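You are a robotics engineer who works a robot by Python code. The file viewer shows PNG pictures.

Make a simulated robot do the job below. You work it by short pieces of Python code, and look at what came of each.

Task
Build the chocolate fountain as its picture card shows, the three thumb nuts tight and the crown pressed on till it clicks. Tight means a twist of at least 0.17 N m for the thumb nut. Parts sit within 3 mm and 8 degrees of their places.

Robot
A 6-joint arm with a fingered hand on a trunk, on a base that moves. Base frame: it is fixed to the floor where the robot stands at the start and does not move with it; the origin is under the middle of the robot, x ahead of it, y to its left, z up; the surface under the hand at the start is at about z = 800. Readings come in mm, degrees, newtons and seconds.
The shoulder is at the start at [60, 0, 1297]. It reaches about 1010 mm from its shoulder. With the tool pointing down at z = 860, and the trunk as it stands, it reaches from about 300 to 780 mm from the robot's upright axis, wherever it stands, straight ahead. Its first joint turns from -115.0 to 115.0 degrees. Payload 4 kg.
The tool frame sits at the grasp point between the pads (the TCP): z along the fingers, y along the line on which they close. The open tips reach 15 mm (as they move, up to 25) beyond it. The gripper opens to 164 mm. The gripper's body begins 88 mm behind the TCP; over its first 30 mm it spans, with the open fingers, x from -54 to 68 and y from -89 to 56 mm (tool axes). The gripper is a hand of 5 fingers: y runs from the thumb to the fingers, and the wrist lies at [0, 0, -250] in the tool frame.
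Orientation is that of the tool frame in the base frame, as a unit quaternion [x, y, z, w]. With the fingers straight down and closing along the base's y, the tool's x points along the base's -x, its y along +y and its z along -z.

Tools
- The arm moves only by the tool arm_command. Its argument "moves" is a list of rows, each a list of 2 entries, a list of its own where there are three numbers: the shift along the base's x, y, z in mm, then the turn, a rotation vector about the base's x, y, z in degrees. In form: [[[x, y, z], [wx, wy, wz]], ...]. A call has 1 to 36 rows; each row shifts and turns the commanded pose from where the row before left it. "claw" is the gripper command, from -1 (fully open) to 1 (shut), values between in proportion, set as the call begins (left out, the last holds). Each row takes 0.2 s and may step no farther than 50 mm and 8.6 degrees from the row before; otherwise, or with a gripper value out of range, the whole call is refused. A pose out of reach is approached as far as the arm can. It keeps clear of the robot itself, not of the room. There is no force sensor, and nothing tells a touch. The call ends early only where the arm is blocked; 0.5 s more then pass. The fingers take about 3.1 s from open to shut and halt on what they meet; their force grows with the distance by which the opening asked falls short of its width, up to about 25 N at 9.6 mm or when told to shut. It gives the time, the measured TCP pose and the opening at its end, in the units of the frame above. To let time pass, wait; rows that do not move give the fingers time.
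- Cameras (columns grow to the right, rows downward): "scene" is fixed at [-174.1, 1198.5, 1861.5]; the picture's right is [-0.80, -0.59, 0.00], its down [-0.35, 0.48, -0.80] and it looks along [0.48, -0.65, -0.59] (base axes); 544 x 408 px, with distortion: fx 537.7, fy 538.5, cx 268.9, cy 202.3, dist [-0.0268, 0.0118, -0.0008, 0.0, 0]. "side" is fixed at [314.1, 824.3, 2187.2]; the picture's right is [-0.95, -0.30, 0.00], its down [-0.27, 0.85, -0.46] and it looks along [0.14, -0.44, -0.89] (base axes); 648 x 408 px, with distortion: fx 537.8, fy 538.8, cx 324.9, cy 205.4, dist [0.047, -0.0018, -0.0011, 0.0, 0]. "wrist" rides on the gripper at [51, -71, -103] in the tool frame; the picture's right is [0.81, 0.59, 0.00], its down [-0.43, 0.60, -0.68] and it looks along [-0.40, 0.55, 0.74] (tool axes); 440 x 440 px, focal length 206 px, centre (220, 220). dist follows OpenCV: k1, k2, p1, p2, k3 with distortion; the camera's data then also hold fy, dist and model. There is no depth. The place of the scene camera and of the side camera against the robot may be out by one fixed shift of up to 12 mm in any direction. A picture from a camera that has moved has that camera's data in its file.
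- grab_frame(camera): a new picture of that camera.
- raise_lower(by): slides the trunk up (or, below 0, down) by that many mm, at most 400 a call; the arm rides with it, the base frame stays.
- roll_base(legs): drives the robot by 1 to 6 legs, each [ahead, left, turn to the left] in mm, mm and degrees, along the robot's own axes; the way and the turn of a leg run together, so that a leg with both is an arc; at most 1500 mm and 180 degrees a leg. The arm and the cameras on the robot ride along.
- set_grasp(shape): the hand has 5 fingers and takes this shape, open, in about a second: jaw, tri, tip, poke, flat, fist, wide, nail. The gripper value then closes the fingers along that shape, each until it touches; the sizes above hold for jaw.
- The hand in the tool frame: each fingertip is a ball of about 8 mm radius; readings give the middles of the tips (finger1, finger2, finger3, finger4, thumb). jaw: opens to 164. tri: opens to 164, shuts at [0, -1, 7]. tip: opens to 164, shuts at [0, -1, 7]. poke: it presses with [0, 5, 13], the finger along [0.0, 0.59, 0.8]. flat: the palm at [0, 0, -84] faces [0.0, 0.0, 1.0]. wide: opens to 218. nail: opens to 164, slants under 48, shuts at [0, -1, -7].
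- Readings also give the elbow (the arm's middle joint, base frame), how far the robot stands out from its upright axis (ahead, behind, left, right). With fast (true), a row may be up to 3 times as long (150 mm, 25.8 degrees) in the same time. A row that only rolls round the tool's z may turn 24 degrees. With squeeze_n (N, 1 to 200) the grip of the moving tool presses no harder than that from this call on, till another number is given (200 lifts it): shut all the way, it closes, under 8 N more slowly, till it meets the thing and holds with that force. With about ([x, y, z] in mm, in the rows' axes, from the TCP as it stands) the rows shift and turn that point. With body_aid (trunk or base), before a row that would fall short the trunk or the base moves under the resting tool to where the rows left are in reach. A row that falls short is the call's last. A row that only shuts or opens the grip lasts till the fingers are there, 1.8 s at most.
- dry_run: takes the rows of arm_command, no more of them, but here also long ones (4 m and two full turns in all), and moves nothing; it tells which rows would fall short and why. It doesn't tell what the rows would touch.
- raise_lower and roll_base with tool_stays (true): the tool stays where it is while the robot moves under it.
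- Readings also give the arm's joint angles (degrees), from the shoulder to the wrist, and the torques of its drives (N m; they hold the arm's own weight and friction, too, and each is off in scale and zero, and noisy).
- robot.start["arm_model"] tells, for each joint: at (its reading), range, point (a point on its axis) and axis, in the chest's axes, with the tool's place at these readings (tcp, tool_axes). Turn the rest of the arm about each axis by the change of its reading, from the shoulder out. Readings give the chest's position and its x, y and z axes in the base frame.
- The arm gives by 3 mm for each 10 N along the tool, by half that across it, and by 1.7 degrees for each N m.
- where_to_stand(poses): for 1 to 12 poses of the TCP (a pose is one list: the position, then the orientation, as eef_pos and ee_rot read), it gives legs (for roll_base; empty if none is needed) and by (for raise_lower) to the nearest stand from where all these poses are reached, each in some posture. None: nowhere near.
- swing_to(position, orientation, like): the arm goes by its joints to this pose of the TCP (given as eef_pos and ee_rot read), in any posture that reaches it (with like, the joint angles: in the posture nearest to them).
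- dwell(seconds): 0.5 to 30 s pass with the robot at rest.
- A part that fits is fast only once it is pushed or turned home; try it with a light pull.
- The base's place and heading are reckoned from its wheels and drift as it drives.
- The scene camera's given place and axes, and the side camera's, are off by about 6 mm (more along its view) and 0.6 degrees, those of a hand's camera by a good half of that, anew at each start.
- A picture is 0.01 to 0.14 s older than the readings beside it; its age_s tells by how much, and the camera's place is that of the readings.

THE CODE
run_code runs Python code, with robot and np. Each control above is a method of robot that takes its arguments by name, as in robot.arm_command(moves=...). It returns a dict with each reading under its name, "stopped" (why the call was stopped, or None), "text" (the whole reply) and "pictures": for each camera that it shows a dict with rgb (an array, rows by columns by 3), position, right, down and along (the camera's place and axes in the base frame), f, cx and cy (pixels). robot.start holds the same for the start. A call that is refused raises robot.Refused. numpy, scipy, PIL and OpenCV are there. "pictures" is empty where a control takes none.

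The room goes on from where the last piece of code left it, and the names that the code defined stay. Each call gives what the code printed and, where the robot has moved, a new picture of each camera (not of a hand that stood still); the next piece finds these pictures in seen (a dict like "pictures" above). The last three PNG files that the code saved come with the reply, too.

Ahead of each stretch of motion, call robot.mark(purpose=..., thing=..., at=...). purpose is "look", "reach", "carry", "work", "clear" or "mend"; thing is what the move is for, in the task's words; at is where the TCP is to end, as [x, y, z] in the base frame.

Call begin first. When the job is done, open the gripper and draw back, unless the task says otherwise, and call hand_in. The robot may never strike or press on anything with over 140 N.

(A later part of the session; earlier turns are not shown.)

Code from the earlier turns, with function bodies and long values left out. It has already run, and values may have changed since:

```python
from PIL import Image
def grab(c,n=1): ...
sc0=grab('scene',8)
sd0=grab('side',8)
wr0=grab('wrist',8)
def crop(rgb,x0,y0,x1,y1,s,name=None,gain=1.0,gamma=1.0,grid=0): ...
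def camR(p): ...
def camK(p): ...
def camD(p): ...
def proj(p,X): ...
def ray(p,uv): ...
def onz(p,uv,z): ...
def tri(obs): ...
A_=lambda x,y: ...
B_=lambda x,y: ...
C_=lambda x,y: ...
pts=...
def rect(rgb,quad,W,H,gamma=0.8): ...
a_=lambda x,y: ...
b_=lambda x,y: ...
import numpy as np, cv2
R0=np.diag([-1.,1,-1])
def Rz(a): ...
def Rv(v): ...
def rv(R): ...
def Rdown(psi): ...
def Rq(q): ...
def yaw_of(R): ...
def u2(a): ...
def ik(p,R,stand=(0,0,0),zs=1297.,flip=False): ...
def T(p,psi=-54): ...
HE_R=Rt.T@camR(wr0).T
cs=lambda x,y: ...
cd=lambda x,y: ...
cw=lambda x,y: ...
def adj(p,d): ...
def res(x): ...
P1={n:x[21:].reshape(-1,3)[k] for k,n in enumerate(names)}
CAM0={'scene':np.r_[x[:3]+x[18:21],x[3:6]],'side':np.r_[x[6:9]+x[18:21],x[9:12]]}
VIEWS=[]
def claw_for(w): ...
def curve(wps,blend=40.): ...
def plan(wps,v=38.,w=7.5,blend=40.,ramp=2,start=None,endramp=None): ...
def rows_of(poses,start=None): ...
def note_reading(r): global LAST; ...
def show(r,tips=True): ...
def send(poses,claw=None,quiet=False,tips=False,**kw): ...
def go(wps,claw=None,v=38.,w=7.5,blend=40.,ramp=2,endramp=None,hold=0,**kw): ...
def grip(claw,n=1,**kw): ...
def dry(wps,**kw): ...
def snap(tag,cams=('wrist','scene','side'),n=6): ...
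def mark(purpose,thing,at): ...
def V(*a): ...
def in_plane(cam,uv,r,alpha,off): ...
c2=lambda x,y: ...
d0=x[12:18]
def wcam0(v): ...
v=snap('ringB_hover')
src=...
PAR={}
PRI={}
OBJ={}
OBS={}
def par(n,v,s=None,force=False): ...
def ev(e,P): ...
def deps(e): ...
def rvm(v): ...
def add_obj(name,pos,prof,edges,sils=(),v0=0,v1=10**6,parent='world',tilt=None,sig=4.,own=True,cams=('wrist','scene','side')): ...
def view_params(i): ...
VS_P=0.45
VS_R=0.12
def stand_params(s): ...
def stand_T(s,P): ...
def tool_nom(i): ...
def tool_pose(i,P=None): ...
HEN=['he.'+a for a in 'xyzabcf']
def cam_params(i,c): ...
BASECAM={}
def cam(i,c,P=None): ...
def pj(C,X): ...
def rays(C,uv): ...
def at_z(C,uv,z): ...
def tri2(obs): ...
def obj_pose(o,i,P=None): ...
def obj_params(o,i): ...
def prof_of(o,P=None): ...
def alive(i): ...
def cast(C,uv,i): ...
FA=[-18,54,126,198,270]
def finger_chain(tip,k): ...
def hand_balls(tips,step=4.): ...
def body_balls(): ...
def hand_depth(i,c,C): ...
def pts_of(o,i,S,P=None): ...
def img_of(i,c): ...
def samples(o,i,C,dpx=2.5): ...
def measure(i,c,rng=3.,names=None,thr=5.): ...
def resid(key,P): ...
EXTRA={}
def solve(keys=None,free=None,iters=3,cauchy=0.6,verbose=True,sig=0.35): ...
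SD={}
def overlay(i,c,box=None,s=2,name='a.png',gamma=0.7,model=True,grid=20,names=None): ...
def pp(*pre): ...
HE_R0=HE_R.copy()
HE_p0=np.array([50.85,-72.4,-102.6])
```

```python
par('zT',801,3); par('zB',810,3)
def tube(ro,ri,h,z0=0.): return [(ri,z0),(ro,z0),(ro,h),(ri,h)]
PROF={}
PROF['seal']=tube(par('Seal.ro',13.5,1.5),par('Seal.ri',5.3,1.5),par('Seal.h',4,2))
PROF['nut']=tube(par('Nut.ro',10,1.5),par('Nut.ri',2.5,1.5),par('Nut.h',12,2))
PROF['sp']=tube(par('Sp.ro',21,1.5),par('Sp.ri',17,1.5),par('Sp.h',47,3))
PROF['ring']=tube(par('Ring.ro',28.5,1.5),par('Ring.ri',22.5,1.5),par('Ring.h',10,3))
PROF['hold']=tube(par('Hold.ro',11,1.5),par('Hold.ri',5.5,1.5),par('Hold.h',34,3))
PROF['crown']=tube(par('Crown.ro',26,2),par('Crown.ri',14,2),par('Crown.h',14,4))
PROF['cup']=[(0,0),(par('Cup.rb',17,2),0),(25,17),(par('Cup.ro',27.3,1),par('Cup.h',32,2)),(par('Cup.ri',25,1),'Cup.h'),(16,4),(0,4)]
par('Tier.ro',22,1.5); par('Tier.ri',17,1.5); par('Tier.h',38,3); par('Tier.hs',27,3)
for t,rr in (('S',45),('M',57),('L',73)):
    R_=par('Tier.r'+t,rr,3); PROF['tier'+t]=[('Tier.ri',0),(R_,0),(R_,1.5),((rr+22)/2+5,19),('Tier.ro','Tier.hs'),('Tier.ro','Tier.h'),('Tier.ri','Tier.h')]
xy=lambda n:list(P1[n][:2])
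add_obj('seal',xy('seal')+['zT'],PROF['seal'],[0,1,2,3],[1])
for n in ('nutA','nutB','nutC'): add_obj(n,xy(n)+['zT'],PROF['nut'],[1,2,3],[1])
for n in ('sp1','sp2'): add_obj(n,xy(n)+['zT'],PROF['sp'],[0,1,2,3],[1])
for c in 'BGYR':
    add_obj('ring'+c,xy('ring'+c)+['zB'],PROF['ring'],[0,1,2,3],[1])
    add_obj('h'+c,xy('h'+c)+['zB'],PROF['hold'],[1,2,3],[1])
    add_obj('cup'+c,xy('cup'+c)+['zT'],PROF['cup'],[3],[])
OBJ['cupB']['v1']=3
add_obj('cupB_held',[0,0,-28],PROF['cup'],[3],[],v0=3,parent='tool',tilt=1.)
add_obj('crown',xy('crown')+['zT'],PROF['crown'],[1,2,3],[1])
for t in 'SML': add_obj('tier'+t,xy('tier'+t)+['zT'],PROF['tier'+t],[2,5,6],[4])
par('F.x',561,4); par('F.y',516,4); par('F.zf',890,4)
PROF['basin']=[(0,'zB'),(par('Bas.rb',78,4),'zB'),('Bas.rb',('F.zf',-4)),(88,('F.zf',-3)),(par('Bas.ro',111,4),par('Bas.zr',926,4)),(par('Bas.ri',109,4),'Bas.zr'),(par('Bas.rf',86,4),'F.zf'),(0,'F.zf')]
add_obj('basin',['F.x','F.y',(0.,)],PROF['basin'],[1,4,6],[1])
add_obj('tower',xy('tower')+['zT'],[(par('Tow.ri',14.5,1.5),20),(par('Tow.ro',16.5,1.5),20),('Tow.ro',65),('Tow.ro',par('Tow.h',245,4)),('Tow.ri','Tow.h')],[3],[2])
for it,rng in enumerate((4,3)):
    for i,c in [(0,'scene'),(0,'side'),(0,'wrist'),(1,'wrist'),(2,'wrist'),(3,'wrist'),(4,'wrist')]: measure(i,c,rng if c=='wrist' else rng*0.6)
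    solve()
pp('he.','scene.','side.','z','Seal','Nut','Sp','Ring','Hold','Crown','Cup','Tier','F.','Bas','Tow')
overlay(0,'scene',(95,155,385,390),4,'a.png'); overlay(0,'side',(155,100,395,408),4,'b.png')
Image.fromarray(np.concatenate([np.concatenate([overlay(i,'wrist',None,1.6,None,grid=0) for i in p],1) for p in ((0,1),(2,4))],0)).save('c.png')
```

```text
n 3111 median|r| 0.358 max step Bas.zr 10.22
n 3202 median|r| 0.273 max step scene.x 5.15
he. x=0.38(0.88) y=1.18(1.16) z=5.41(1.28) a=-0.10(0.07) b=-0.28(0.09) c=0.32(0.09) f=0.02(0.16)
scene. x=-3.53(2.43) y=-3.90(2.42) z=-7.58(3.18) a=-0.23(0.06) b=-0.17(0.07) c=0.70(0.07) f=0.24(0.18)
side. x=4.49(2.99) y=-8.27(2.51) z=-12.23(3.63) a=-0.18(0.10) b=0.06(0.12) c=0.23(0.07) f=0.02(0.18)
z T=799.54(1.45) B=817.10(1.47)
Seal .ro=13.50(0.16) .ri=5.88(0.12) .h=4.47(0.57)
Nut .ro=11.76(0.06) .ri=2.76(0.11) .h=12.66(0.18)
Sp .ro=23.72(0.08) .ri=19.98(0.09) .h=50.32(0.16)
Ring .ro=29.16(0.10) .ri=24.42(0.11) .h=5.92(0.33)
Hold .ro=11.58(0.07) .ri=6.55(0.12) .h=27.83(0.29)
Crown .ro=26.86(0.22) .ri=14.86(0.36) .h=15.65(0.59)
Cup .rb=17.00(2.00) .ro=26.97(0.08) .h=32.45(0.26) .ri=25.00(1.00)
Tier .ro=22.79(0.15) .ri=20.23(0.15) .h=40.36(0.29) .hs=27.00(3.00) .rS=49.19(0.22) .rM=60.09(0.19) .rL=82.47(0.25)
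F. x=560.21(0.89) y=517.03(0.86) zf=890.20(1.59)
Bas .rb=84.28(0.43) .ro=116.53(0.28) .zr=916.39(1.53) .ri=109.00(4.00) .rf=92.17(0.28)
Tow .ri=14.50(1.50) .ro=18.65(0.17) .h=244.62(1.31)
at 10 s; pictures: a.png, b.png, c.png
```

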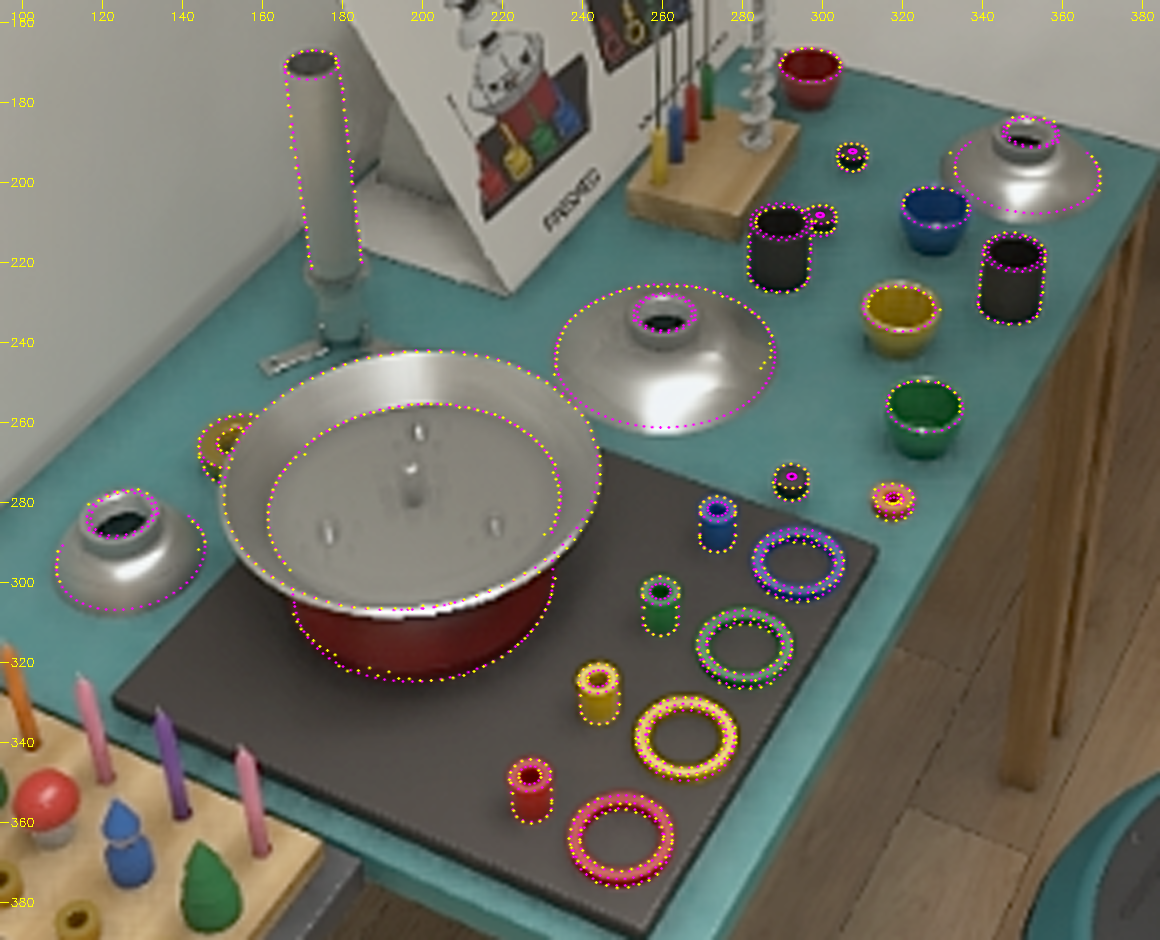

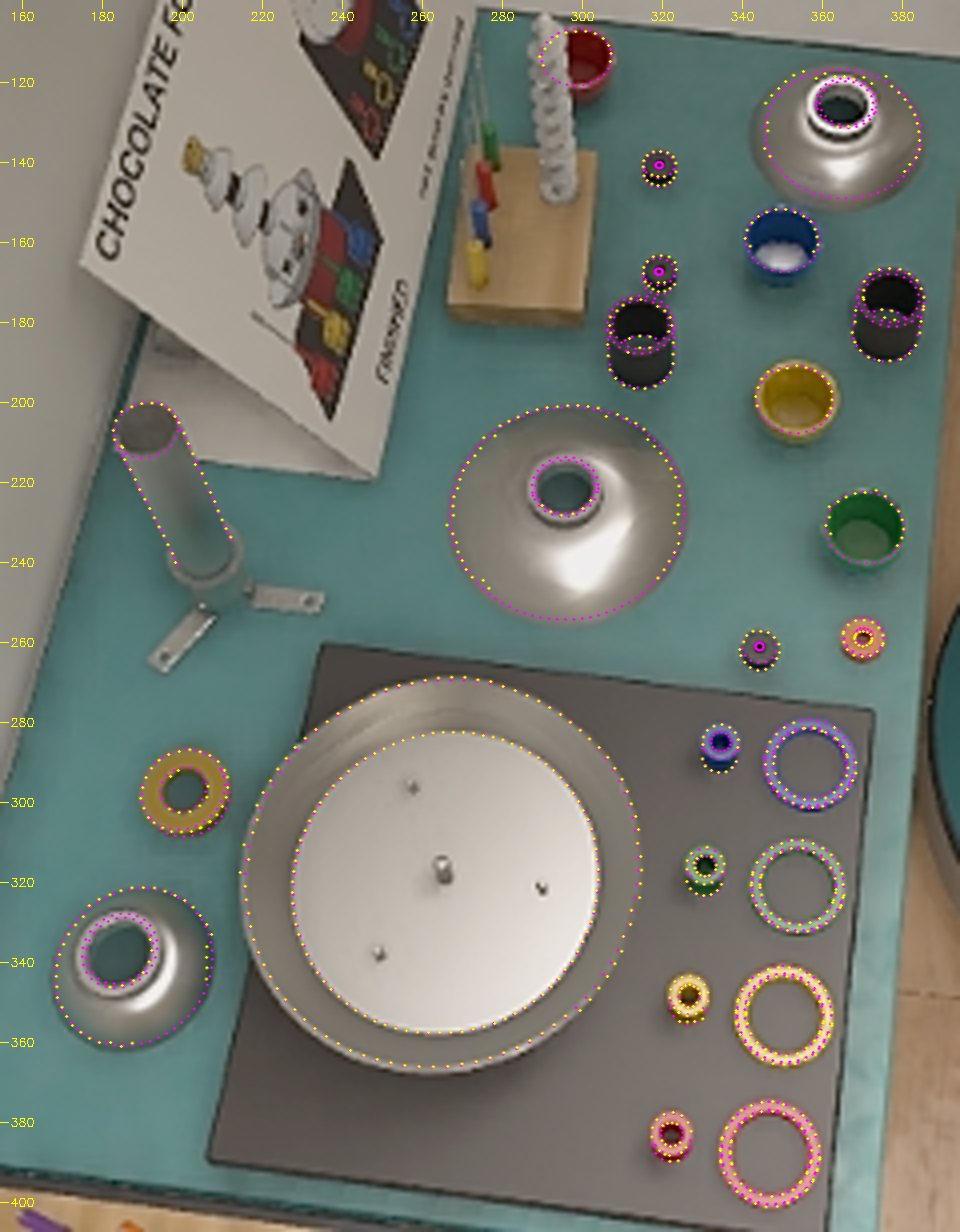

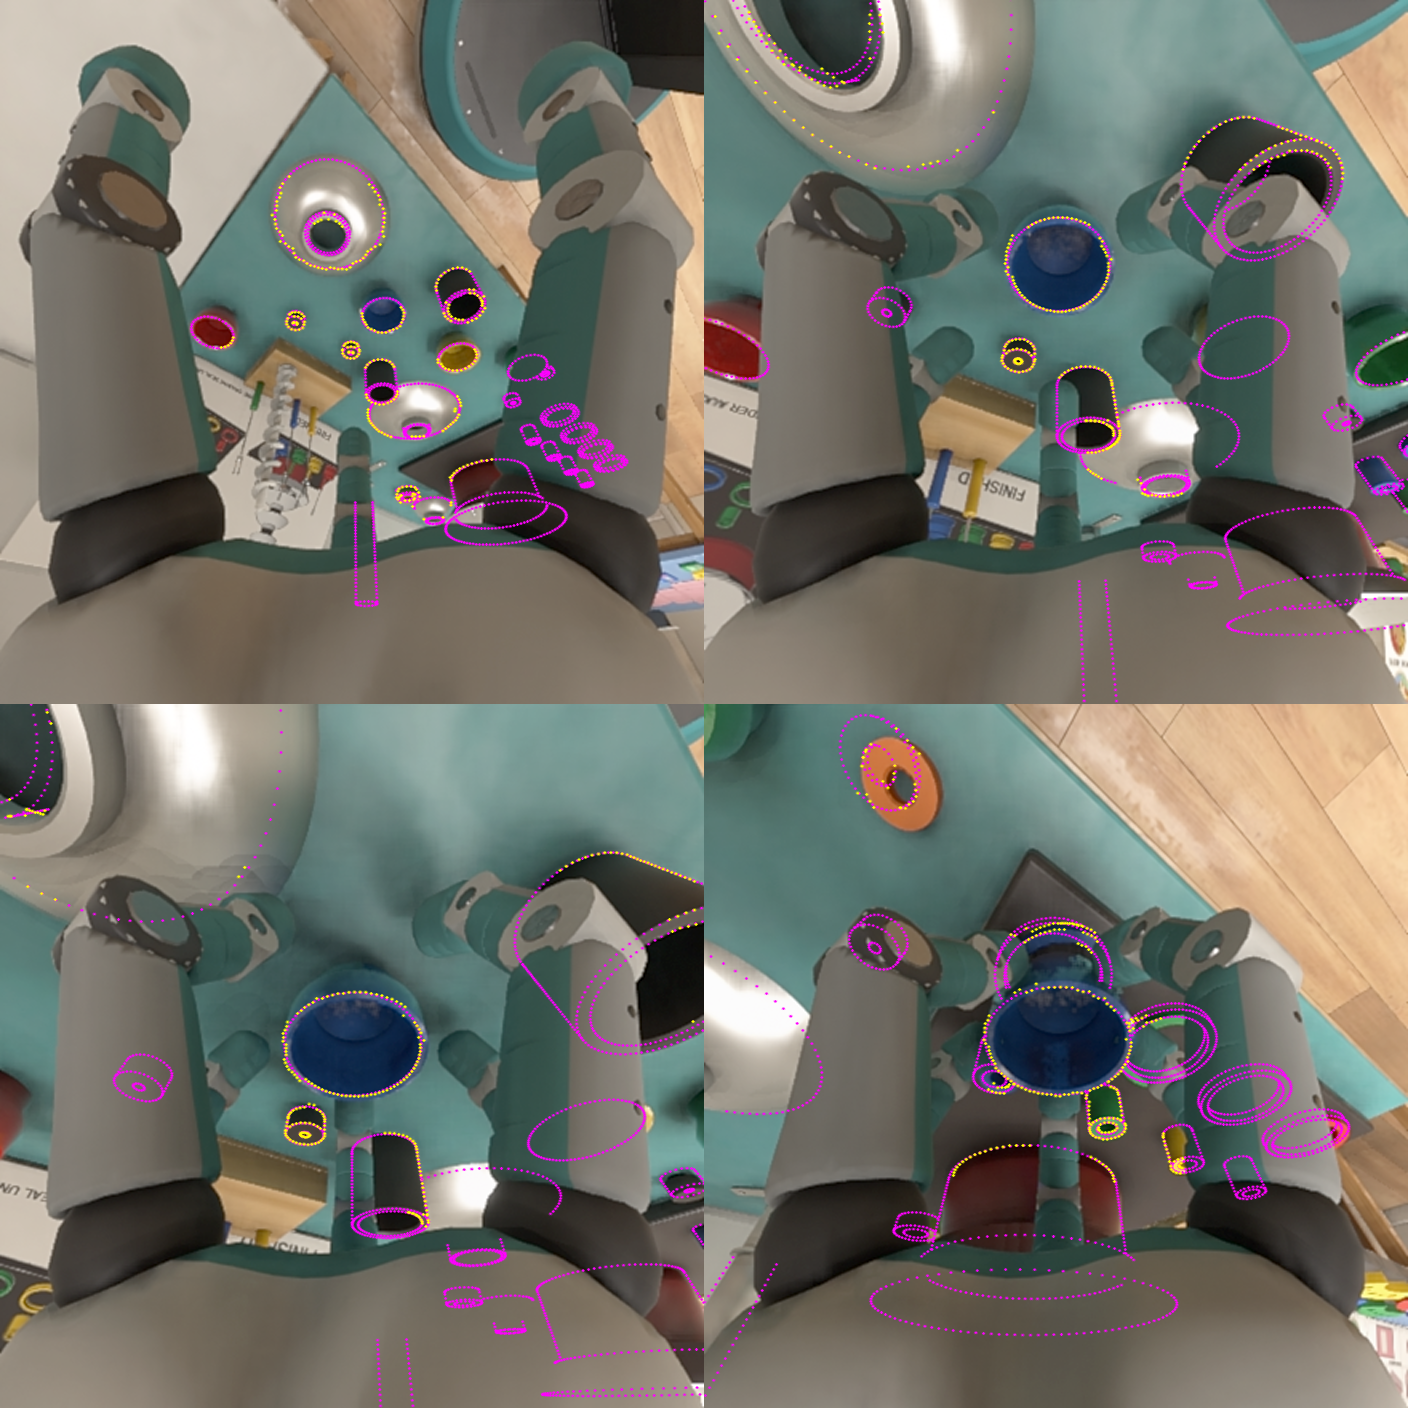

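```python
src=r'''
def add_pt(key,obs,xyz,sig=0.5):
    ns=deps(list(xyz))
    for i,c,uv in obs: ns+=cam_params(i,c)
    def fn(P,obs=obs,xyz=xyz):
        X=np.array([ev(e,P) for e in xyz]); return np.concatenate([(pj(cam(i,c,P),X)[0]-uv)/sig for i,c,uv in obs])
    EXTRA[key]=(list(dict.fromkeys(ns)),fn)
def edge_search(G,u,n,rng):
    a=np.arange(-rng-0.75,rng+0.76,0.25); tg=np.c_[-n[:,1],n[:,0]]; pf=0
    for b in (-0.7,0,0.7):
        q=u[:,None]+a[None,:,None]*n[:,None]+b*tg[:,None]
        pf=pf+cv2.remap(G,q[...,0].astype(np.float32),q[...,1].astype(np.float32),cv2.INTER_CUBIC,borderMode=cv2.BORDER_REPLICATE)/3
    g=np.linalg.norm(pf[:,4:]-pf[:,:-4],axis=2); aa=a[2:-2]
    pk=np.zeros_like(g); pk[:,1:-1]=np.where((g[:,1:-1]>=g[:,:-2])&(g[:,1:-1]>g[:,2:]),g[:,1:-1],0)
    j=np.argmax(pk*np.exp(-0.5*(aa/(0.8*rng))**2),1); I=np.arange(len(j)); st=pk[I,j]; j=np.clip(j,1,g.shape[1]-2)
    den=g[I,j-1]-2*g[I,j]+g[I,j+1]; off=aa[j]+0.25*np.clip(0.5*(g[I,j-1]-g[I,j+1])/np.minimum(den,-1e-6),-1,1)
    return off,st
TIPM={}
def add_tip(i,c,k,rng=3,thr=8,lim=-0.1):
    tip=np.array(VIEWS[i]['r']['fingertips'][k],float); dn=[par(f'tip{i}_{k}.{a}',0,0.4) for a in 'xyz']
    C=cam(i,c); Rt,pt=tool_pose(i); X=pt+Rt@tip; ch=finger_chain(tip,k); ax=Rt@(ch[3]-ch[2]); ax/=np.linalg.norm(ax)
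    d=X-C['o']; D=np.linalg.norm(d); d/=D; a=np.cross(d,[0.3,0.5,0.81]); a/=np.linalg.norm(a); b=np.cross(d,a)
    th=np.linspace(0,2*np.pi,36,endpoint=False); E=np.outer(np.cos(th),a)+np.outer(np.sin(th),b); E=E[E@ax>lim]
    u=pj(C,X+PAR['Tip.r']*E); t=pj(C,X+PAR['Tip.r']*(E+0.01*np.cross(d,E)))-u; n=np.c_[t[:,1],-t[:,0]]/np.linalg.norm(t,axis=1,keepdims=True)
    off,st=edge_search(img_of(i,c),u,n,rng); m=(u+off[:,None]*n)[st>thr]; TIPM[(i,c,k)]=m
    if len(m)<4: EXTRA.pop(('tip',i,c,k),None); return
    def fn(P):
        C=cam(i,c,P); Rt,pt=tool_pose(i,P); X=pt+Rt@(tip+[P[n] for n in dn])-C['o']; R=rays(C,m)
        return (np.linalg.norm(X-(R@X)[:,None]*R,axis=1)-P['Tip.r'])/(0.35 if c=='wrist' else 1.5)*min(1,np.sqrt(8/len(m)))
    EXTRA[('tip',i,c,k)]=(list(dict.fromkeys(cam_params(i,c)+view_params(i)+stand_params(VIEWS[i]['stand'])+dn+['Tip.r'])),fn)
def setp(**kw):
    for k,(v,s) in kw.items(): par(k.replace('_','.'),v,s,force=True)
'''
open('ba2.py','w').write(src); exec(src)
par('Tip.r',8.3,0.5)
setp(Tier_ro=(26.5,1.5),Tier_ri=(19.7,1.5),Tier_h=(38,3),Tier_rM=(66,2),Tier_rS=(50,2),Tier_rL=(84,2),Bas_ro=(118,3),Bas_zr=(918,4),Bas_ri=(116,0),Cup_ro=(27.8,1),Cup_ri=(25.3,1),Cup_h=(32,2),Ring_h=(6,2),Bas_rb=(84,3),Bas_rf=(92,3))
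OBS.clear()
for n in list(PAR):
    if n[0]=='v' and n[1].isdigit(): PAR[n]=0
top=lambda n,h:(n+'.x',n+'.y',h)
hz={'nut':('zT','Nut.h'),'sea':('zT','Seal.h'),'cup':('zT','Cup.h'),'sp1':('zT','Sp.h'),'sp2':('zT','Sp.h'),'tie':('zT','Tier.h'),'rin':('zB','Ring.h',-2),'cro':('zT','Crown.h'),'tow':('zT','Tow.h')}
more={'nutB':[(1,'wrist',cw(393,451)),(3,'wrist',(70+363.5/3-.5,70+598.5/3-.5))],'seal':[(4,'wrist',cw(244,102))],'hG':[(4,'wrist',cw(504,529))],'tierL':[(1,'wrist',cw(576,605))],'hB':[(1,'wrist',cw(851,608))],'cupB':[(1,'wrist',cw(445,337))]}
for n,(a,b,c) in pts.items():
    if n not in OBJ: continue
    obs=[(0,'scene',A_(*a)),(0,'side',B_(*b))]+([(0,'wrist',C_(*c))] if c else [])+more.get(n,[])
    add_pt('m'+n,obs,top(n,hz.get(n[:3],('zB','Hold.h'))),0.6)
for a,v_ in zip('xy',P1['boardc1']): par('bc1.'+a,v_,6)
add_pt('mbc1',[(0,'scene',A_(877,668)),(0,'side',B_(934,750)),(4,'wrist',cw(411,190))],('bc1.x','bc1.y','zB'),1.0)
for a,v_ in zip('xyzabcf',list(camR(wr0)@d0[:3])+[0,0,0,0]): PAR['he.'+a]=v_
for c in CAM0:
    for a,v_ in zip('xyzabcf',list(CAM0[c])+[0]): PAR[f'{c}.{a}']=v_
TIPS=[(0,'scene',0),(0,'scene',1),(0,'scene',2),(0,'side',0),(0,'side',1),(0,'side',2),(0,'side',3),(0,'wrist',0),(0,'wrist',4),(0,'wrist',2),(1,'wrist',2)]
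for it in range(3):
    for t in TIPS: add_tip(*t,rng=6 if t[1]=='wrist' else 2)
    solve()
pp('he.','scene.','side.','z','Tip','v4.')
for it,rng in enumerate((3,2.5,2)):
    for i,c in [(0,'scene'),(0,'side'),(0,'wrist'),(1,'wrist'),(2,'wrist'),(3,'wrist'),(4,'wrist')]: measure(i,c,rng if c=='wrist' else rng*0.6)
    solve()
pp('he.','scene.','side.','z','Tip','Seal','Nut','Sp','Ring','Hold','Crown','Cup','Tier','F.','Bas','Tow','v0.','v1.','v2.','v3.','v4.')
ims=[overlay(i,'wrist',None,1.6,None,grid=0) for i in (0,1,2,4)]
for k in (0,2,4):
    for q in TIPM[(0,'wrist',k)]: cv2.circle(ims[0],tuple(((q+.5)*1.6-.5).round().astype(int).tolist()),1,(255,0,0),-1)
Image.fromarray(np.concatenate([np.concatenate(ims[:2],1),np.concatenate(ims[2:],1)],0)).save('c.png')
```

```text
n 1 median|r| 0.0 max step seal.y 9.4
n 1 median|r| 0.0 max step he.z 1.08
n 1 median|r| 0.0 max step scene.x 0.14
he. x=0.90(0.44) y=2.30(0.50) z=6.03(0.53) a=-0.21(0.15) b=-0.22(0.14) c=0.19(0.14) f=0.07(0.35)
scene. x=-0.52(4.45) y=1.61(3.71) z=-10.70(5.14) a=-0.34(0.16) b=-0.24(0.17) c=0.49(0.12) f=0.07(0.19)
side. x=4.29(4.96) y=-8.81(4.93) z=-8.69(4.26) a=-0.02(0.21) b=-0.03(0.19) c=0.06(0.11) f=0.06(0.19)
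z T=802.34(1.21) B=813.88(1.66)
Tip .r=9.93(0.10)
v4. x=0.14(0.42) y=-0.63(0.43) z=0.04(0.44) a=-0.05(0.12) b=-0.00(0.12) c=-0.02(0.12)
n 3393 median|r| 0.273 max step scene.x 4.71
n 3537 median|r| 0.219 max step Crown.h 1.8
n 3519 median|r| 0.207 max step Bas.rf 1.92
he. x=1.34(0.30) y=2.90(0.33) z=5.80(0.39) a=-0.01(0.07) b=-0.41(0.08) c=0.13(0.07) f=-0.16(0.13)
scene. x=-5.24(2.14) y=4.99(2.26) z=-11.48(2.47) a=-0.36(0.05) b=-0.43(0.06) c=0.49(0.06) f=0.26(0.17)
side. x=2.27(2.18) y=-3.20(2.20) z=-12.41(2.87) a=-0.23(0.08) b=-0.15(0.08) c=0.06(0.06) f=0.04(0.18)
z T=798.37(0.44) B=816.78(0.52)
Tip .r=9.97(0.10)
Seal .ro=14.24(0.09) .ri=6.19(0.10) .h=3.57(0.45)
Nut .ro=11.75(0.06) .ri=2.82(0.10) .h=14.94(0.16)
Sp .ro=23.89(0.07) .ri=20.05(0.09) .h=51.13(0.14)
Ring .ro=29.49(0.09) .ri=24.47(0.10) .h=3.60(0.28)
Hold .ro=11.84(0.07) .ri=6.59(0.10) .h=26.87(0.24)
Crown .ro=27.30(0.20) .ri=14.31(0.29) .h=19.38(0.51)
Cup .rb=17.00(2.00) .ro=26.99(0.07) .h=34.25(0.24) .ri=25.30(1.00)
Tier .ro=26.02(0.08) .ri=20.13(0.08) .h=41.03(0.19) .hs=27.00(3.00) .rS=51.61(0.21) .rM=67.85(0.16) .rL=84.79(0.22)
F. x=562.83(0.62) y=520.11(0.62) zf=889.18(3.84)
Bas .rb=85.72(0.37) .ro=119.10(0.22) .zr=912.30(0.72) .ri=116.00(4.00) .rf=93.92(1.41)
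Tow .ri=14.50(1.50) .ro=18.71(0.16) .h=246.76(1.20)
v0. x=0.27(0.33) y=0.75(0.33) z=-0.51(0.34) a=-0.07(0.07) b=-0.06(0.08) c=0.10(0.06)
v1. x=-0.17(0.23) y=-0.35(0.23) z=-0.05(0.24) a=0.07(0.07) b=0.01(0.08) c=0.05(0.06)
v2. x=-0.18(0.23) y=-0.20(0.23) z=0.13(0.23) a=0.03(0.08) b=-0.02(0.07) c=0.03(0.06)
v3. x=-0.28(0.23) y=-0.11(0.23) z=0.24(0.23) a=0.00(0.08) b=-0.01(0.07) c=0.01(0.06)
v4. x=0.04(0.37) y=-0.91(0.37) z=0.23(0.35) a=-0.12(0.09) b=0.05(0.11) c=-0.25(0.08)
at 10 s; pictures: c.png
```

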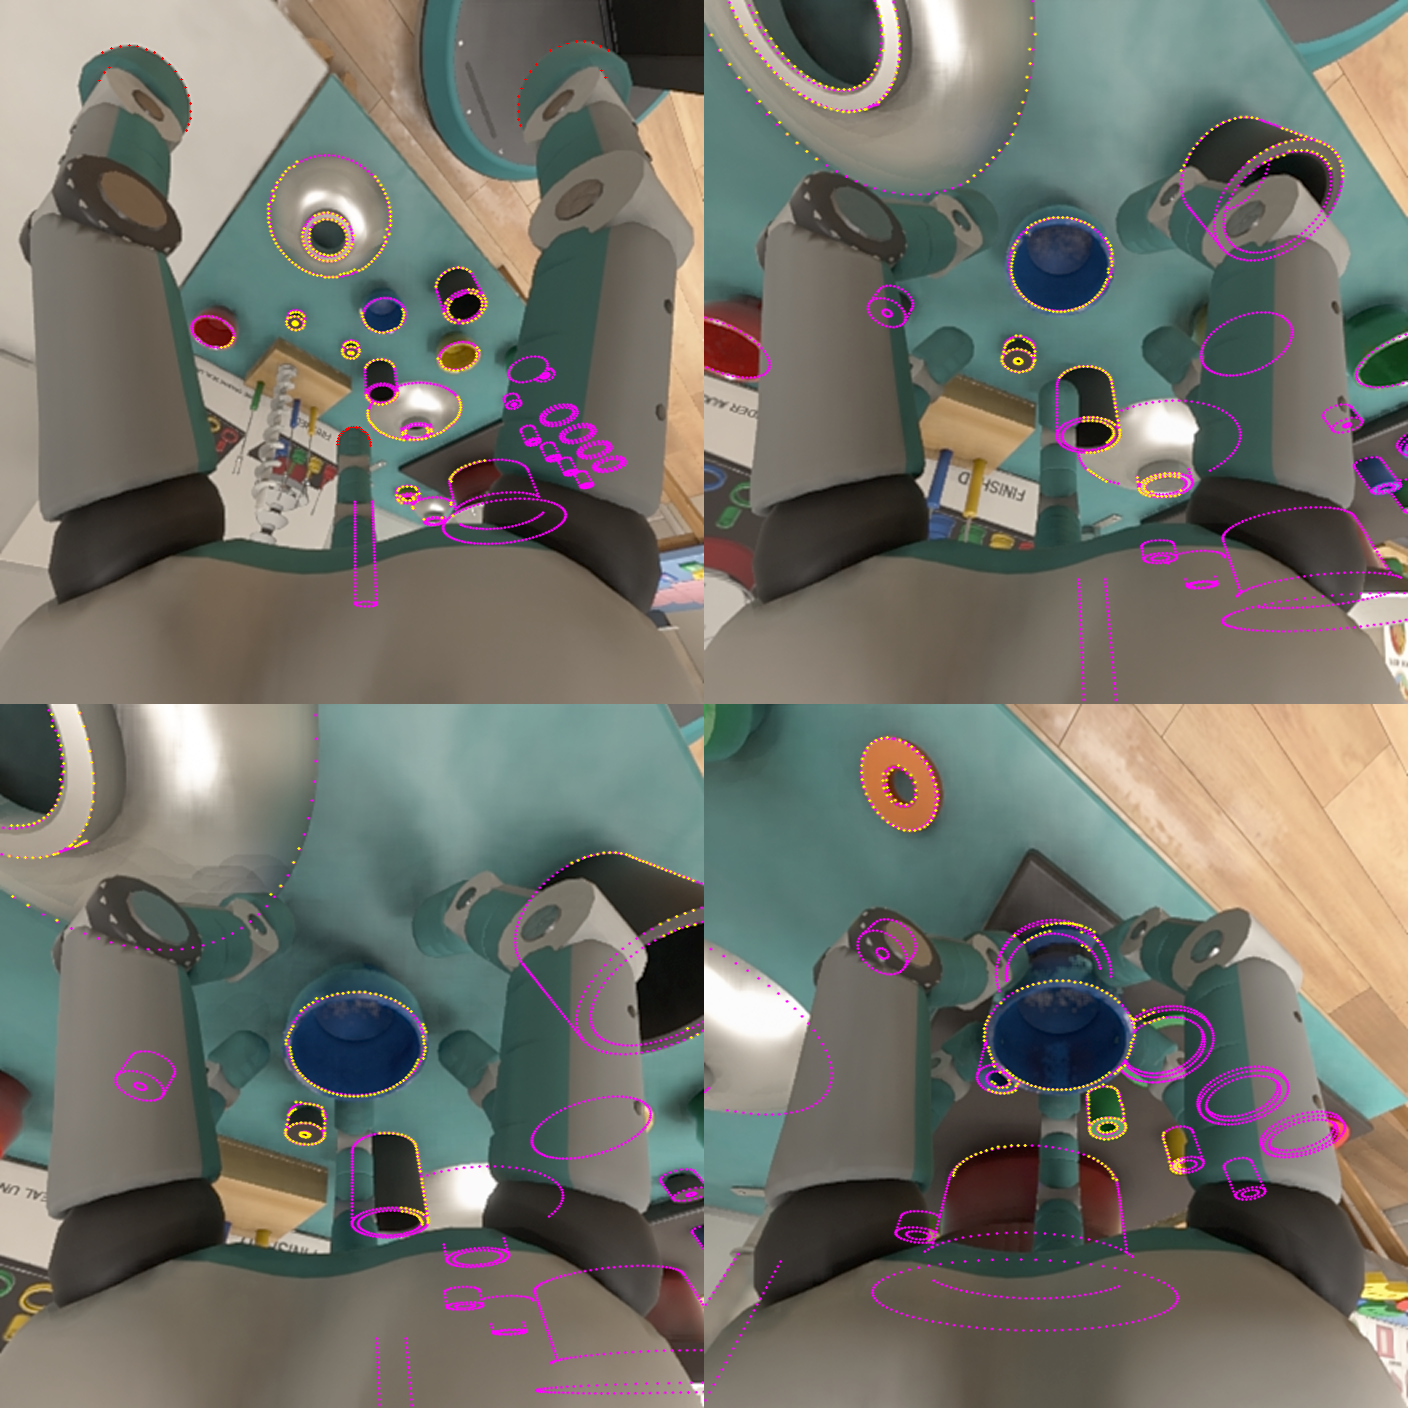

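```python
def mosaic(L,name='a.png',cols=3):
    H=max(a.shape[0] for a in L); W=max(a.shape[1] for a in L); rows=(len(L)+cols-1)//cols
    M=np.zeros((rows*(H+4),cols*(W+4),3),np.uint8)
    for k,a in enumerate(L): y,x=(k//cols)*(H+4),(k%cols)*(W+4); M[y:y+a.shape[0],x:x+a.shape[1]]=a
    Image.fromarray(M).save(name)
def zoom(i,c,name,half=None,size=400,model=False,z=None,gamma=0.6,dots=True,center=None):
    C=cam(i,c); o=OBJ[name]; R,p=obj_pose(o,i); pr=prof_of(o); zc=pr[:,1].mean() if z is None else z
    u=pj(C,p+R[:,2]*zc)[0] if center is None else np.array(center); D=np.linalg.norm(p-C['o'])
    half=int(half or max(10,1.5*np.hypot(pr[:,0].max(),np.ptp(pr[:,1])/2)*C['fx']/D))
    x0=int(np.clip(u[0]-half,0,C['W']-2*half)); y0=int(np.clip(u[1]-half,0,C['H']-2*half))
    return overlay(i,c,(x0,y0,x0+2*half,y0+2*half),size/(2*half),None,gamma,model,grid=10 if half<40 else 20,names=None if dots else [])
mosaic([zoom(2,'wrist','nutB',model=True),zoom(1,'wrist','nutB',model=True),zoom(4,'wrist','seal',40,model=True),zoom(4,'wrist','hG',model=True),zoom(4,'wrist','ringB',60,model=True),zoom(0,'scene','ringY',model=True),zoom(0,'scene','hY',model=True),zoom(0,'side','ringY',model=True),zoom(0,'scene','sp2',model=True)])
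for k,(ns,fn) in EXTRA.items():
    if isinstance(k,str): print(k,(fn(PAR)*0.6).round(1))
```

```text
mnutA [-0.  -0.2  0.  -0.1 -0.2  0.5]
mnutB [-0.4  0.1 -0.1  0.1 -0.1  0.7 -0.4 -0.  -0.6 -0.4]
mnutC [ 0.  -0.   0.2 -0.3]
mseal [-0.2  1.3 -0.6  0.9 -0.2  0.9]
mcupR [-0.  -0.2 -1.2 -0.4 -0.4  0.4]
mcupB [ 0.1  0.3  0.1  0.2  0.1  1.1  0.1 -0.6]
mcupY [ 1.   0.   0.6 -0.1  0.   0.1]
mcupG [-0.1  0.2  0.1  0.8]
msp1 [ 0.2 -0.4 -0.4  0.3 -0.3  0.5]
msp2 [ 0.  -0.1  0.1  0.2  0.2  1.9]
mtierM [-0.1 -0.5 -0.1  0.2  0.   1.1]
mtierL [ 0.1 -0.2  0.1 -0.5 -0.   0.5  0.2  0.8]
mtierS [-0.5 -0.4 -0.1  0.3  0.6  1.4]
mtower [-0.   0.6 -0.6  0.6]
mringB [ 0.2 -0.1 -0.1 -0.7]
mringG [ 0.2 -0.3 -0.  -0.5]
mringY [-0.1  0.3  0.1 -0.3]
mringR [ 0.   0.1  0.  -0.3]
mhB [-0.1 -0.   0.1  0.3  0.7  1. ]
mhG [-0.   0.1  0.2  0.2 -0.1  0.5]
mhY [-0.1 -0.1  0.3  0.1]
mhR [-0.1  0.6  0.2  0.1]
mcrown [-0.1 -0.4 -0.3 -0.  -0.   1.7]
mbc1 [ 0.1 -0.4  0.2  0.6 -0.1  0. ]
at 10 s; pictures: a.png
```

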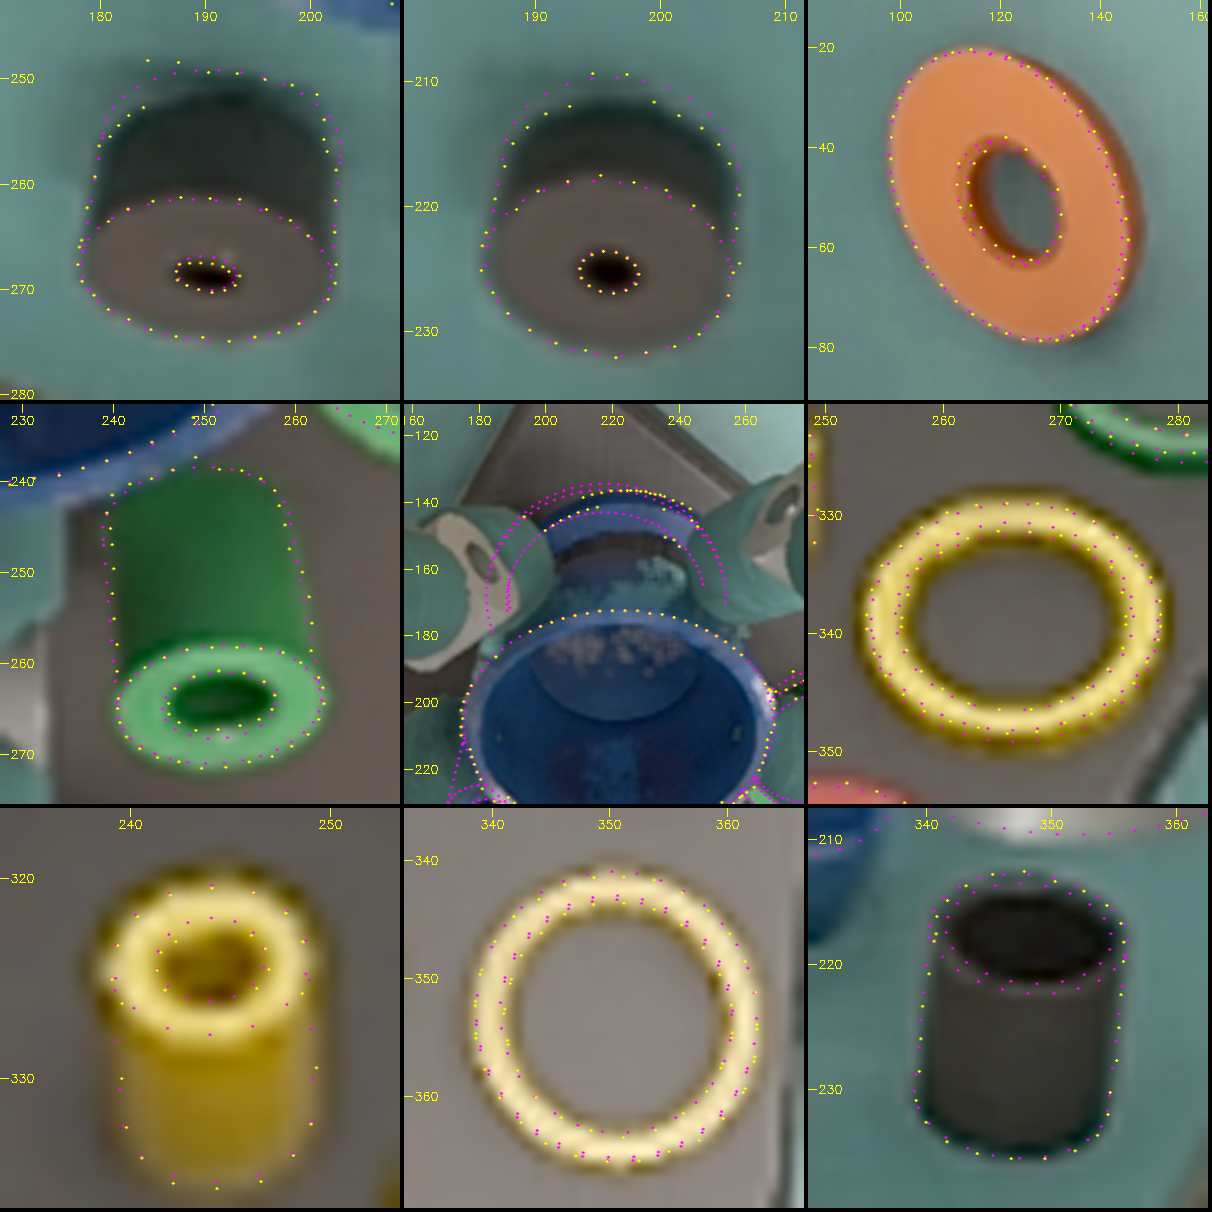

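```python
s=open('ba.py').read()
a=s.index('def measure('); b=s.index('PTS=[]')
m=s[a:b].replace("ok=vis&(cont|crease);","ok=vis&(cont|crease)\n        fo=o.get('force',{}).get(c)\n        if fo is not None: ok=vis&np.isin(S[:,0],fo)&(S[:,1]==0)\n        if c!='wrist' and o.get('nobottom',True): ok&=~((S[:,1]==0)&(prof_of(o)[S[:,0].astype(int),1]==0))\n       ")
exec(m); open('ba.py','w').write(s[:a]+m+s[b:])
for n,o in OBJ.items():
    if n[:4] in('ring','seal','crow') or n in('hB','hG','hY','hR'): o['force']={'scene':[2,3],'side':[2,3]}
for k in [k for k in EXTRA if isinstance(k,str) and k.startswith('mring')]: del EXTRA[k]
OBS.clear()
setp(zT=(801.5,2),zB=(813,3),Nut_h=(12,1.5),Seal_h=(5,1.5),Ring_h=(8,2),Hold_h=(30,2),Sp_h=(48,2),Tier_h=(38,2),Cup_h=(32,2),Crown_h=(16,3),Tow_h=(244,3),Cup_ro=(27.8,1))
add_pt('mringBe',[(4,'wrist',(222,143.0))],(('ringB.x',-29.5*np.cos(np.radians(46))),('ringB.y',-29.5*np.sin(np.radians(46))),('zB','Ring.h')),0.7)
VC=[(0,'scene'),(0,'side'),(0,'wrist'),(1,'wrist'),(2,'wrist'),(3,'wrist'),(4,'wrist')]
def refit(VC,rngs=(2.5,2,2),**k):
    for rng in rngs:
        for i,c in VC: measure(i,c,rng if c=='wrist' else rng*0.6)
        solve(**k)
refit(VC,(2,2,2,1.5))
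pp('he.','scene.','side.','z','Tip','Seal','Nut','Sp','Ring','Hold','Crown','Cup','Tier','F.','Bas','Tow','v0.','v1.','v2.','v3.','v4.','ringB','cupB_')
mosaic([zoom(2,'wrist','nutB',model=True),zoom(1,'wrist','nutB',model=True),zoom(4,'wrist','seal',40,model=True),zoom(4,'wrist','hG',model=True),zoom(4,'wrist','ringB',60,model=True),zoom(0,'scene','ringY',model=True),zoom(4,'wrist','tierL',70,model=True,center=(60,200)),zoom(0,'side','ringY',model=True),zoom(0,'scene','sp2',model=True)])
```

```text
n 3259 median|r| 0.2 max step cupB_held.a 3.56
n 3286 median|r| 0.184 max step Bas.rf 2.13
n 3308 median|r| 0.179 max step Bas.rf 1.94
n 3285 median|r| 0.175 max step Bas.rf 1.56
he. x=1.34(0.29) y=3.04(0.33) z=5.69(0.39) a=0.02(0.07) b=-0.43(0.08) c=0.11(0.07) f=-0.22(0.13)
scene. x=-4.98(2.15) y=6.88(2.25) z=-12.65(2.46) a=-0.39(0.05) b=-0.50(0.06) c=0.43(0.06) f=0.15(0.17)
side. x=1.55(2.21) y=-0.57(2.21) z=-11.12(2.87) a=-0.28(0.08) b=-0.20(0.08) c=0.01(0.06) f=0.02(0.18)
z T=798.24(0.44) B=814.82(0.55)
Tip .r=9.96(0.10)
Seal .ro=13.76(0.10) .ri=5.96(0.09) .h=6.75(0.44)
Nut .ro=11.87(0.06) .ri=2.83(0.09) .h=15.10(0.17)
Sp .ro=23.96(0.08) .ri=20.30(0.09) .h=51.26(0.14)
Ring .ro=29.90(0.09) .ri=23.96(0.10) .h=4.91(0.31)
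Hold .ro=11.87(0.07) .ri=6.58(0.08) .h=28.18(0.29)
Crown .ro=27.62(0.20) .ri=14.44(0.26) .h=20.38(0.50)
Cup .rb=17.00(2.00) .ro=27.07(0.07) .h=34.26(0.25) .ri=25.30(1.00)
Tier .ro=26.04(0.07) .ri=20.29(0.08) .h=41.25(0.19) .hs=27.00(3.00) .rS=51.69(0.21) .rM=68.60(0.13) .rL=85.00(0.22)
F. x=563.47(0.62) y=520.98(0.61) zf=889.34(3.84)
Bas .rb=84.67(0.36) .ro=119.31(0.22) .zr=912.30(0.70) .ri=116.00(4.00) .rf=93.56(1.40)
Tow .ri=14.50(1.50) .ro=18.76(0.16) .h=247.14(1.16)
v0. x=0.09(0.33) y=0.84(0.33) z=-0.28(0.34) a=-0.05(0.07) b=-0.09(0.08) c=0.09(0.06)
v1. x=-0.18(0.23) y=-0.26(0.23) z=-0.16(0.24) a=0.13(0.07) b=-0.03(0.08) c=0.00(0.06)
v2. x=-0.08(0.23) y=-0.12(0.23) z=-0.01(0.23) a=0.06(0.08) b=-0.02(0.07) c=0.03(0.06)
v3. x=-0.21(0.23) y=-0.01(0.23) z=0.07(0.23) a=-0.01(0.08) b=-0.07(0.07) c=0.00(0.06)
v4. x=-0.01(0.37) y=-1.51(0.37) z=0.64(0.35) a=-0.16(0.09) b=0.13(0.10) c=-0.17(0.08)
ringB .x=374.93(0.42) .y=361.64(0.46)
cupB_ held.x=-1.89(0.34) held.y=-2.23(0.40) held.z=-27.78(0.47) held.a=2.31(0.39) held.b=-2.08(0.39)
at 10 s; pictures: a.png
```

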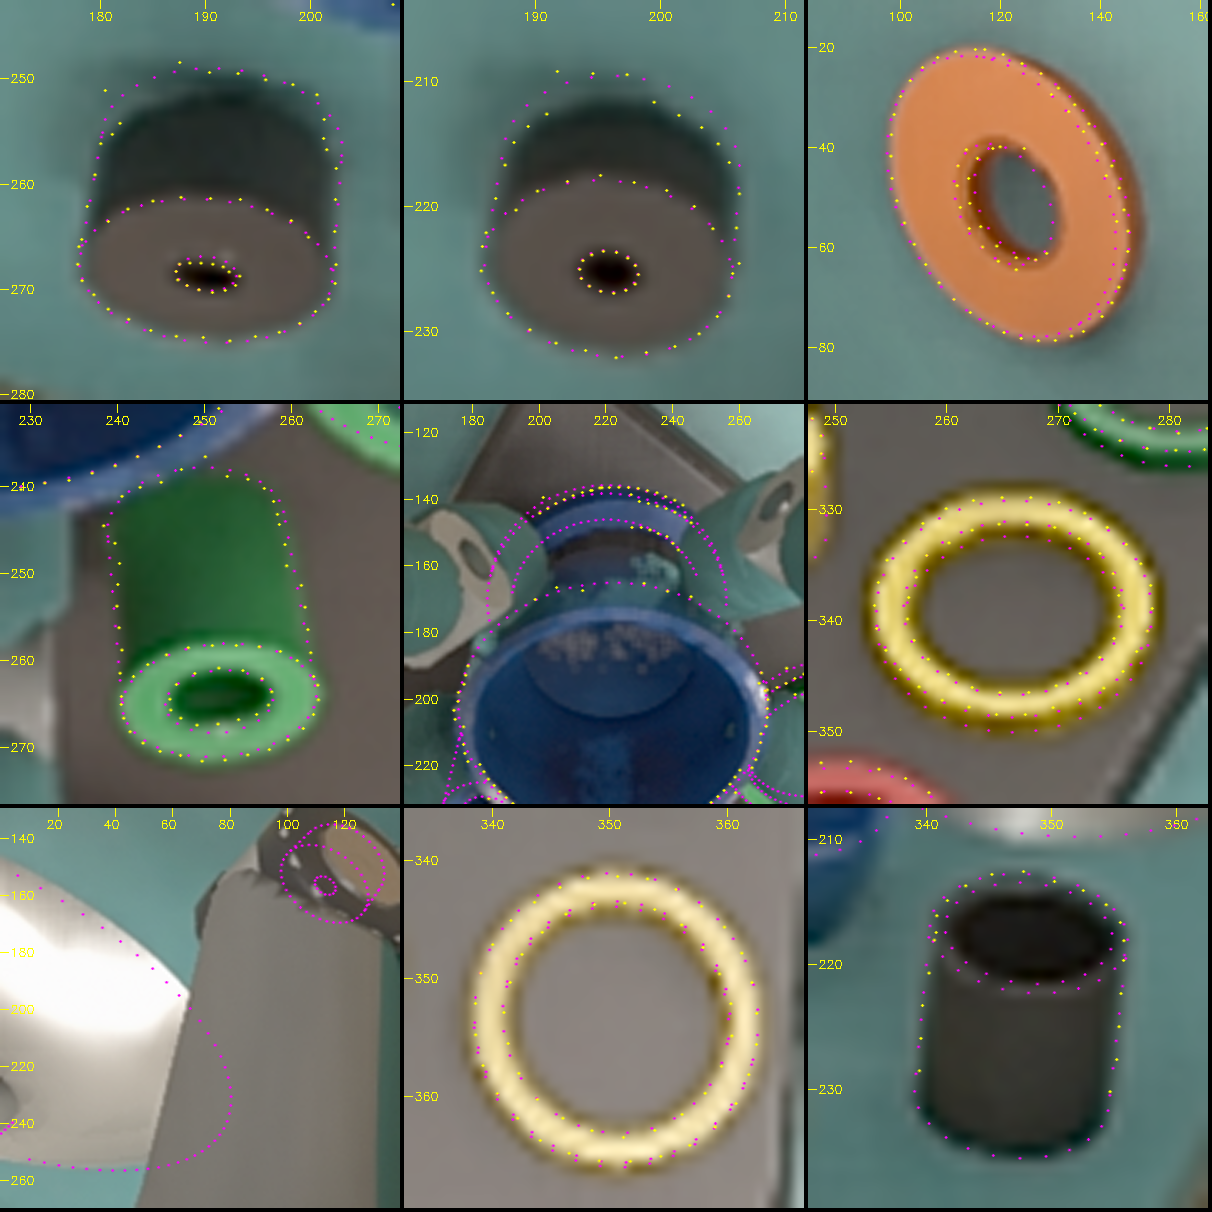

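```python
for n,o in OBJ.items():
    if o['pos'][2]=='zT':
        t=n.rstrip('ABCGYRSML12'); d=par('dz.'+t,0,4); o['pos'][2]=('zT',d)
for k in [k for k in EXTRA if isinstance(k,str) and k.startswith('m') and k!='mringBe' and k!='mbc1']: del EXTRA[k]
setp(zT=(801.5,1),zB=(813,3),Nut_h=(12,1.5),Seal_h=(4,1.5),Ring_h=(8,2),Hold_h=(30,2),Sp_h=(48,2),Tier_h=(38,2),Cup_h=(32,0.5),Crown_h=(16,3),Tow_h=(244,3),Cup_ro=(27.8,1))
add_obj('cupB_held',[0,0,-27.5],PROF['cup'],[3],[],v0=3,parent='tool',tilt=0.5)
OBS.clear()
refit(VC,(2,2,2,1.5))
pp('he.','scene.','side.','z','dz','Tip','Seal','Nut','Sp','Ring','Hold','Crown','Cup','Tier','F.','Bas','Tow','v0.','v1.','v2.','v3.','v4.','ringB','cupB_')
def report(keys=None,th=0.0):
    out=[]
    for k in (keys or OBS):
        r=resid(k,PAR); rms=np.sqrt(np.mean(r*r))
        if rms>th: out.append(f"{k[0]}{k[1][:2]}:{k[2]} n{len(r)} {rms:.2f}")
    print('; '.join(out))
report(th=0.4)
mosaic([zoom(2,'wrist','nutB',model=True),zoom(1,'wrist','sp2',model=True),zoom(4,'wrist','seal',40,model=True),zoom(4,'wrist','hG',model=True),zoom(4,'wrist','ringB',60,model=True),zoom(2,'wrist','sp2',70,model=True,center=(380,160)),zoom(4,'wrist','tierL',70,model=True,center=(60,200)),zoom(1,'wrist','tierM',110,model=True,center=(110,110)),zoom(2,'wrist','tierM',110,model=True,center=(110,110))])
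```

```text
n 3264 median|r| 0.168 max step dz.tier 3.74
n 3340 median|r| 0.151 max step scene.z 1.25
n 3343 median|r| 0.146 max step ringG.y 0.86
n 3311 median|r| 0.143 max step side.x 0.43
he. x=1.34(0.30) y=2.57(0.33) z=6.00(0.39) a=-0.07(0.07) b=-0.42(0.08) c=0.02(0.07) f=-0.34(0.13)
scene. x=-2.34(2.17) y=5.03(2.27) z=-10.49(2.49) a=-0.34(0.05) b=-0.36(0.06) c=0.46(0.06) f=0.06(0.17)
side. x=1.57(2.27) y=-1.47(2.25) z=-10.07(2.90) a=-0.23(0.08) b=-0.16(0.09) c=0.04(0.06) f=-0.03(0.18)
z T=801.30(0.85) B=815.74(0.56)
dz .seal=5.18(1.19) .nut=0.63(0.93) .sp=-3.81(0.92) .cup=-1.13(1.02) .crown=0.22(1.17) .tier=-4.36(0.93) .tower=0.12(2.59)
Tip .r=9.98(0.10)
Seal .ro=13.86(0.08) .ri=5.50(0.10) .h=1.63(0.51)
Nut .ro=11.92(0.07) .ri=2.81(0.10) .h=11.42(0.21)
Sp .ro=24.00(0.08) .ri=20.34(0.09) .h=51.51(0.16)
Ring .ro=29.76(0.08) .ri=23.90(0.09) .h=7.62(0.24)
Hold .ro=11.91(0.07) .ri=6.64(0.08) .h=27.76(0.25)
Crown .ro=27.73(0.20) .ri=14.40(0.26) .h=17.69(0.78)
Cup .rb=17.00(2.00) .ro=27.11(0.07) .h=32.05(0.49) .ri=25.30(1.00)
Tier .ro=26.10(0.07) .ri=20.39(0.08) .h=42.15(0.24) .hs=27.00(3.00) .rS=51.81(0.21) .rM=68.70(0.13) .rL=85.51(0.22)
F. x=562.94(0.62) y=521.57(0.61) zf=890.00(4.00)
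Bas .rb=84.61(0.36) .ro=119.27(0.22) .zr=913.09(0.71) .ri=116.00(4.00) .rf=92.00(3.00)
Tow .ri=14.50(1.50) .ro=18.75(0.17) .h=244.07(2.46)
v0. x=0.07(0.34) y=0.56(0.33) z=-0.41(0.35) a=-0.04(0.07) b=-0.02(0.08) c=0.05(0.06)
v1. x=-0.31(0.23) y=-0.15(0.23) z=-0.07(0.24) a=0.01(0.07) b=-0.00(0.08) c=-0.03(0.06)
v2. x=-0.12(0.23) y=-0.12(0.23) z=-0.01(0.23) a=0.02(0.08) b=0.04(0.07) c=0.01(0.06)
v3. x=-0.24(0.23) y=-0.01(0.23) z=0.09(0.23) a=-0.06(0.08) b=-0.01(0.07) c=-0.02(0.06)
v4. x=0.32(0.37) y=-1.50(0.37) z=0.48(0.36) a=-0.03(0.09) b=-0.05(0.10) c=-0.01(0.08)
ringB .x=373.45(0.42) .y=363.34(0.45)
cupB_ held.x=-2.25(0.32) held.y=-2.81(0.38) held.z=-22.97(0.67) held.a=-0.46(0.26) held.b=0.03(0.26)
0sc:sp1 n17 0.40; 0si:sp1 n15 0.53; 0si:cupB n13 0.49; 0si:cupG n16 0.42; 0si:cupR n13 0.45; 0wr:cupB n21 0.58; 1wr:cupB n70 0.63; 1wr:tierM n99 0.63; 2wr:cupB n84 0.71; 2wr:tierM n57 0.53; 3wr:cupB_held n81 0.56; 3wr:tierM n60 0.54; 4wr:hG n61 0.49; 4wr:cupB_held n74 0.56
at 10 s; pictures: a.png
```

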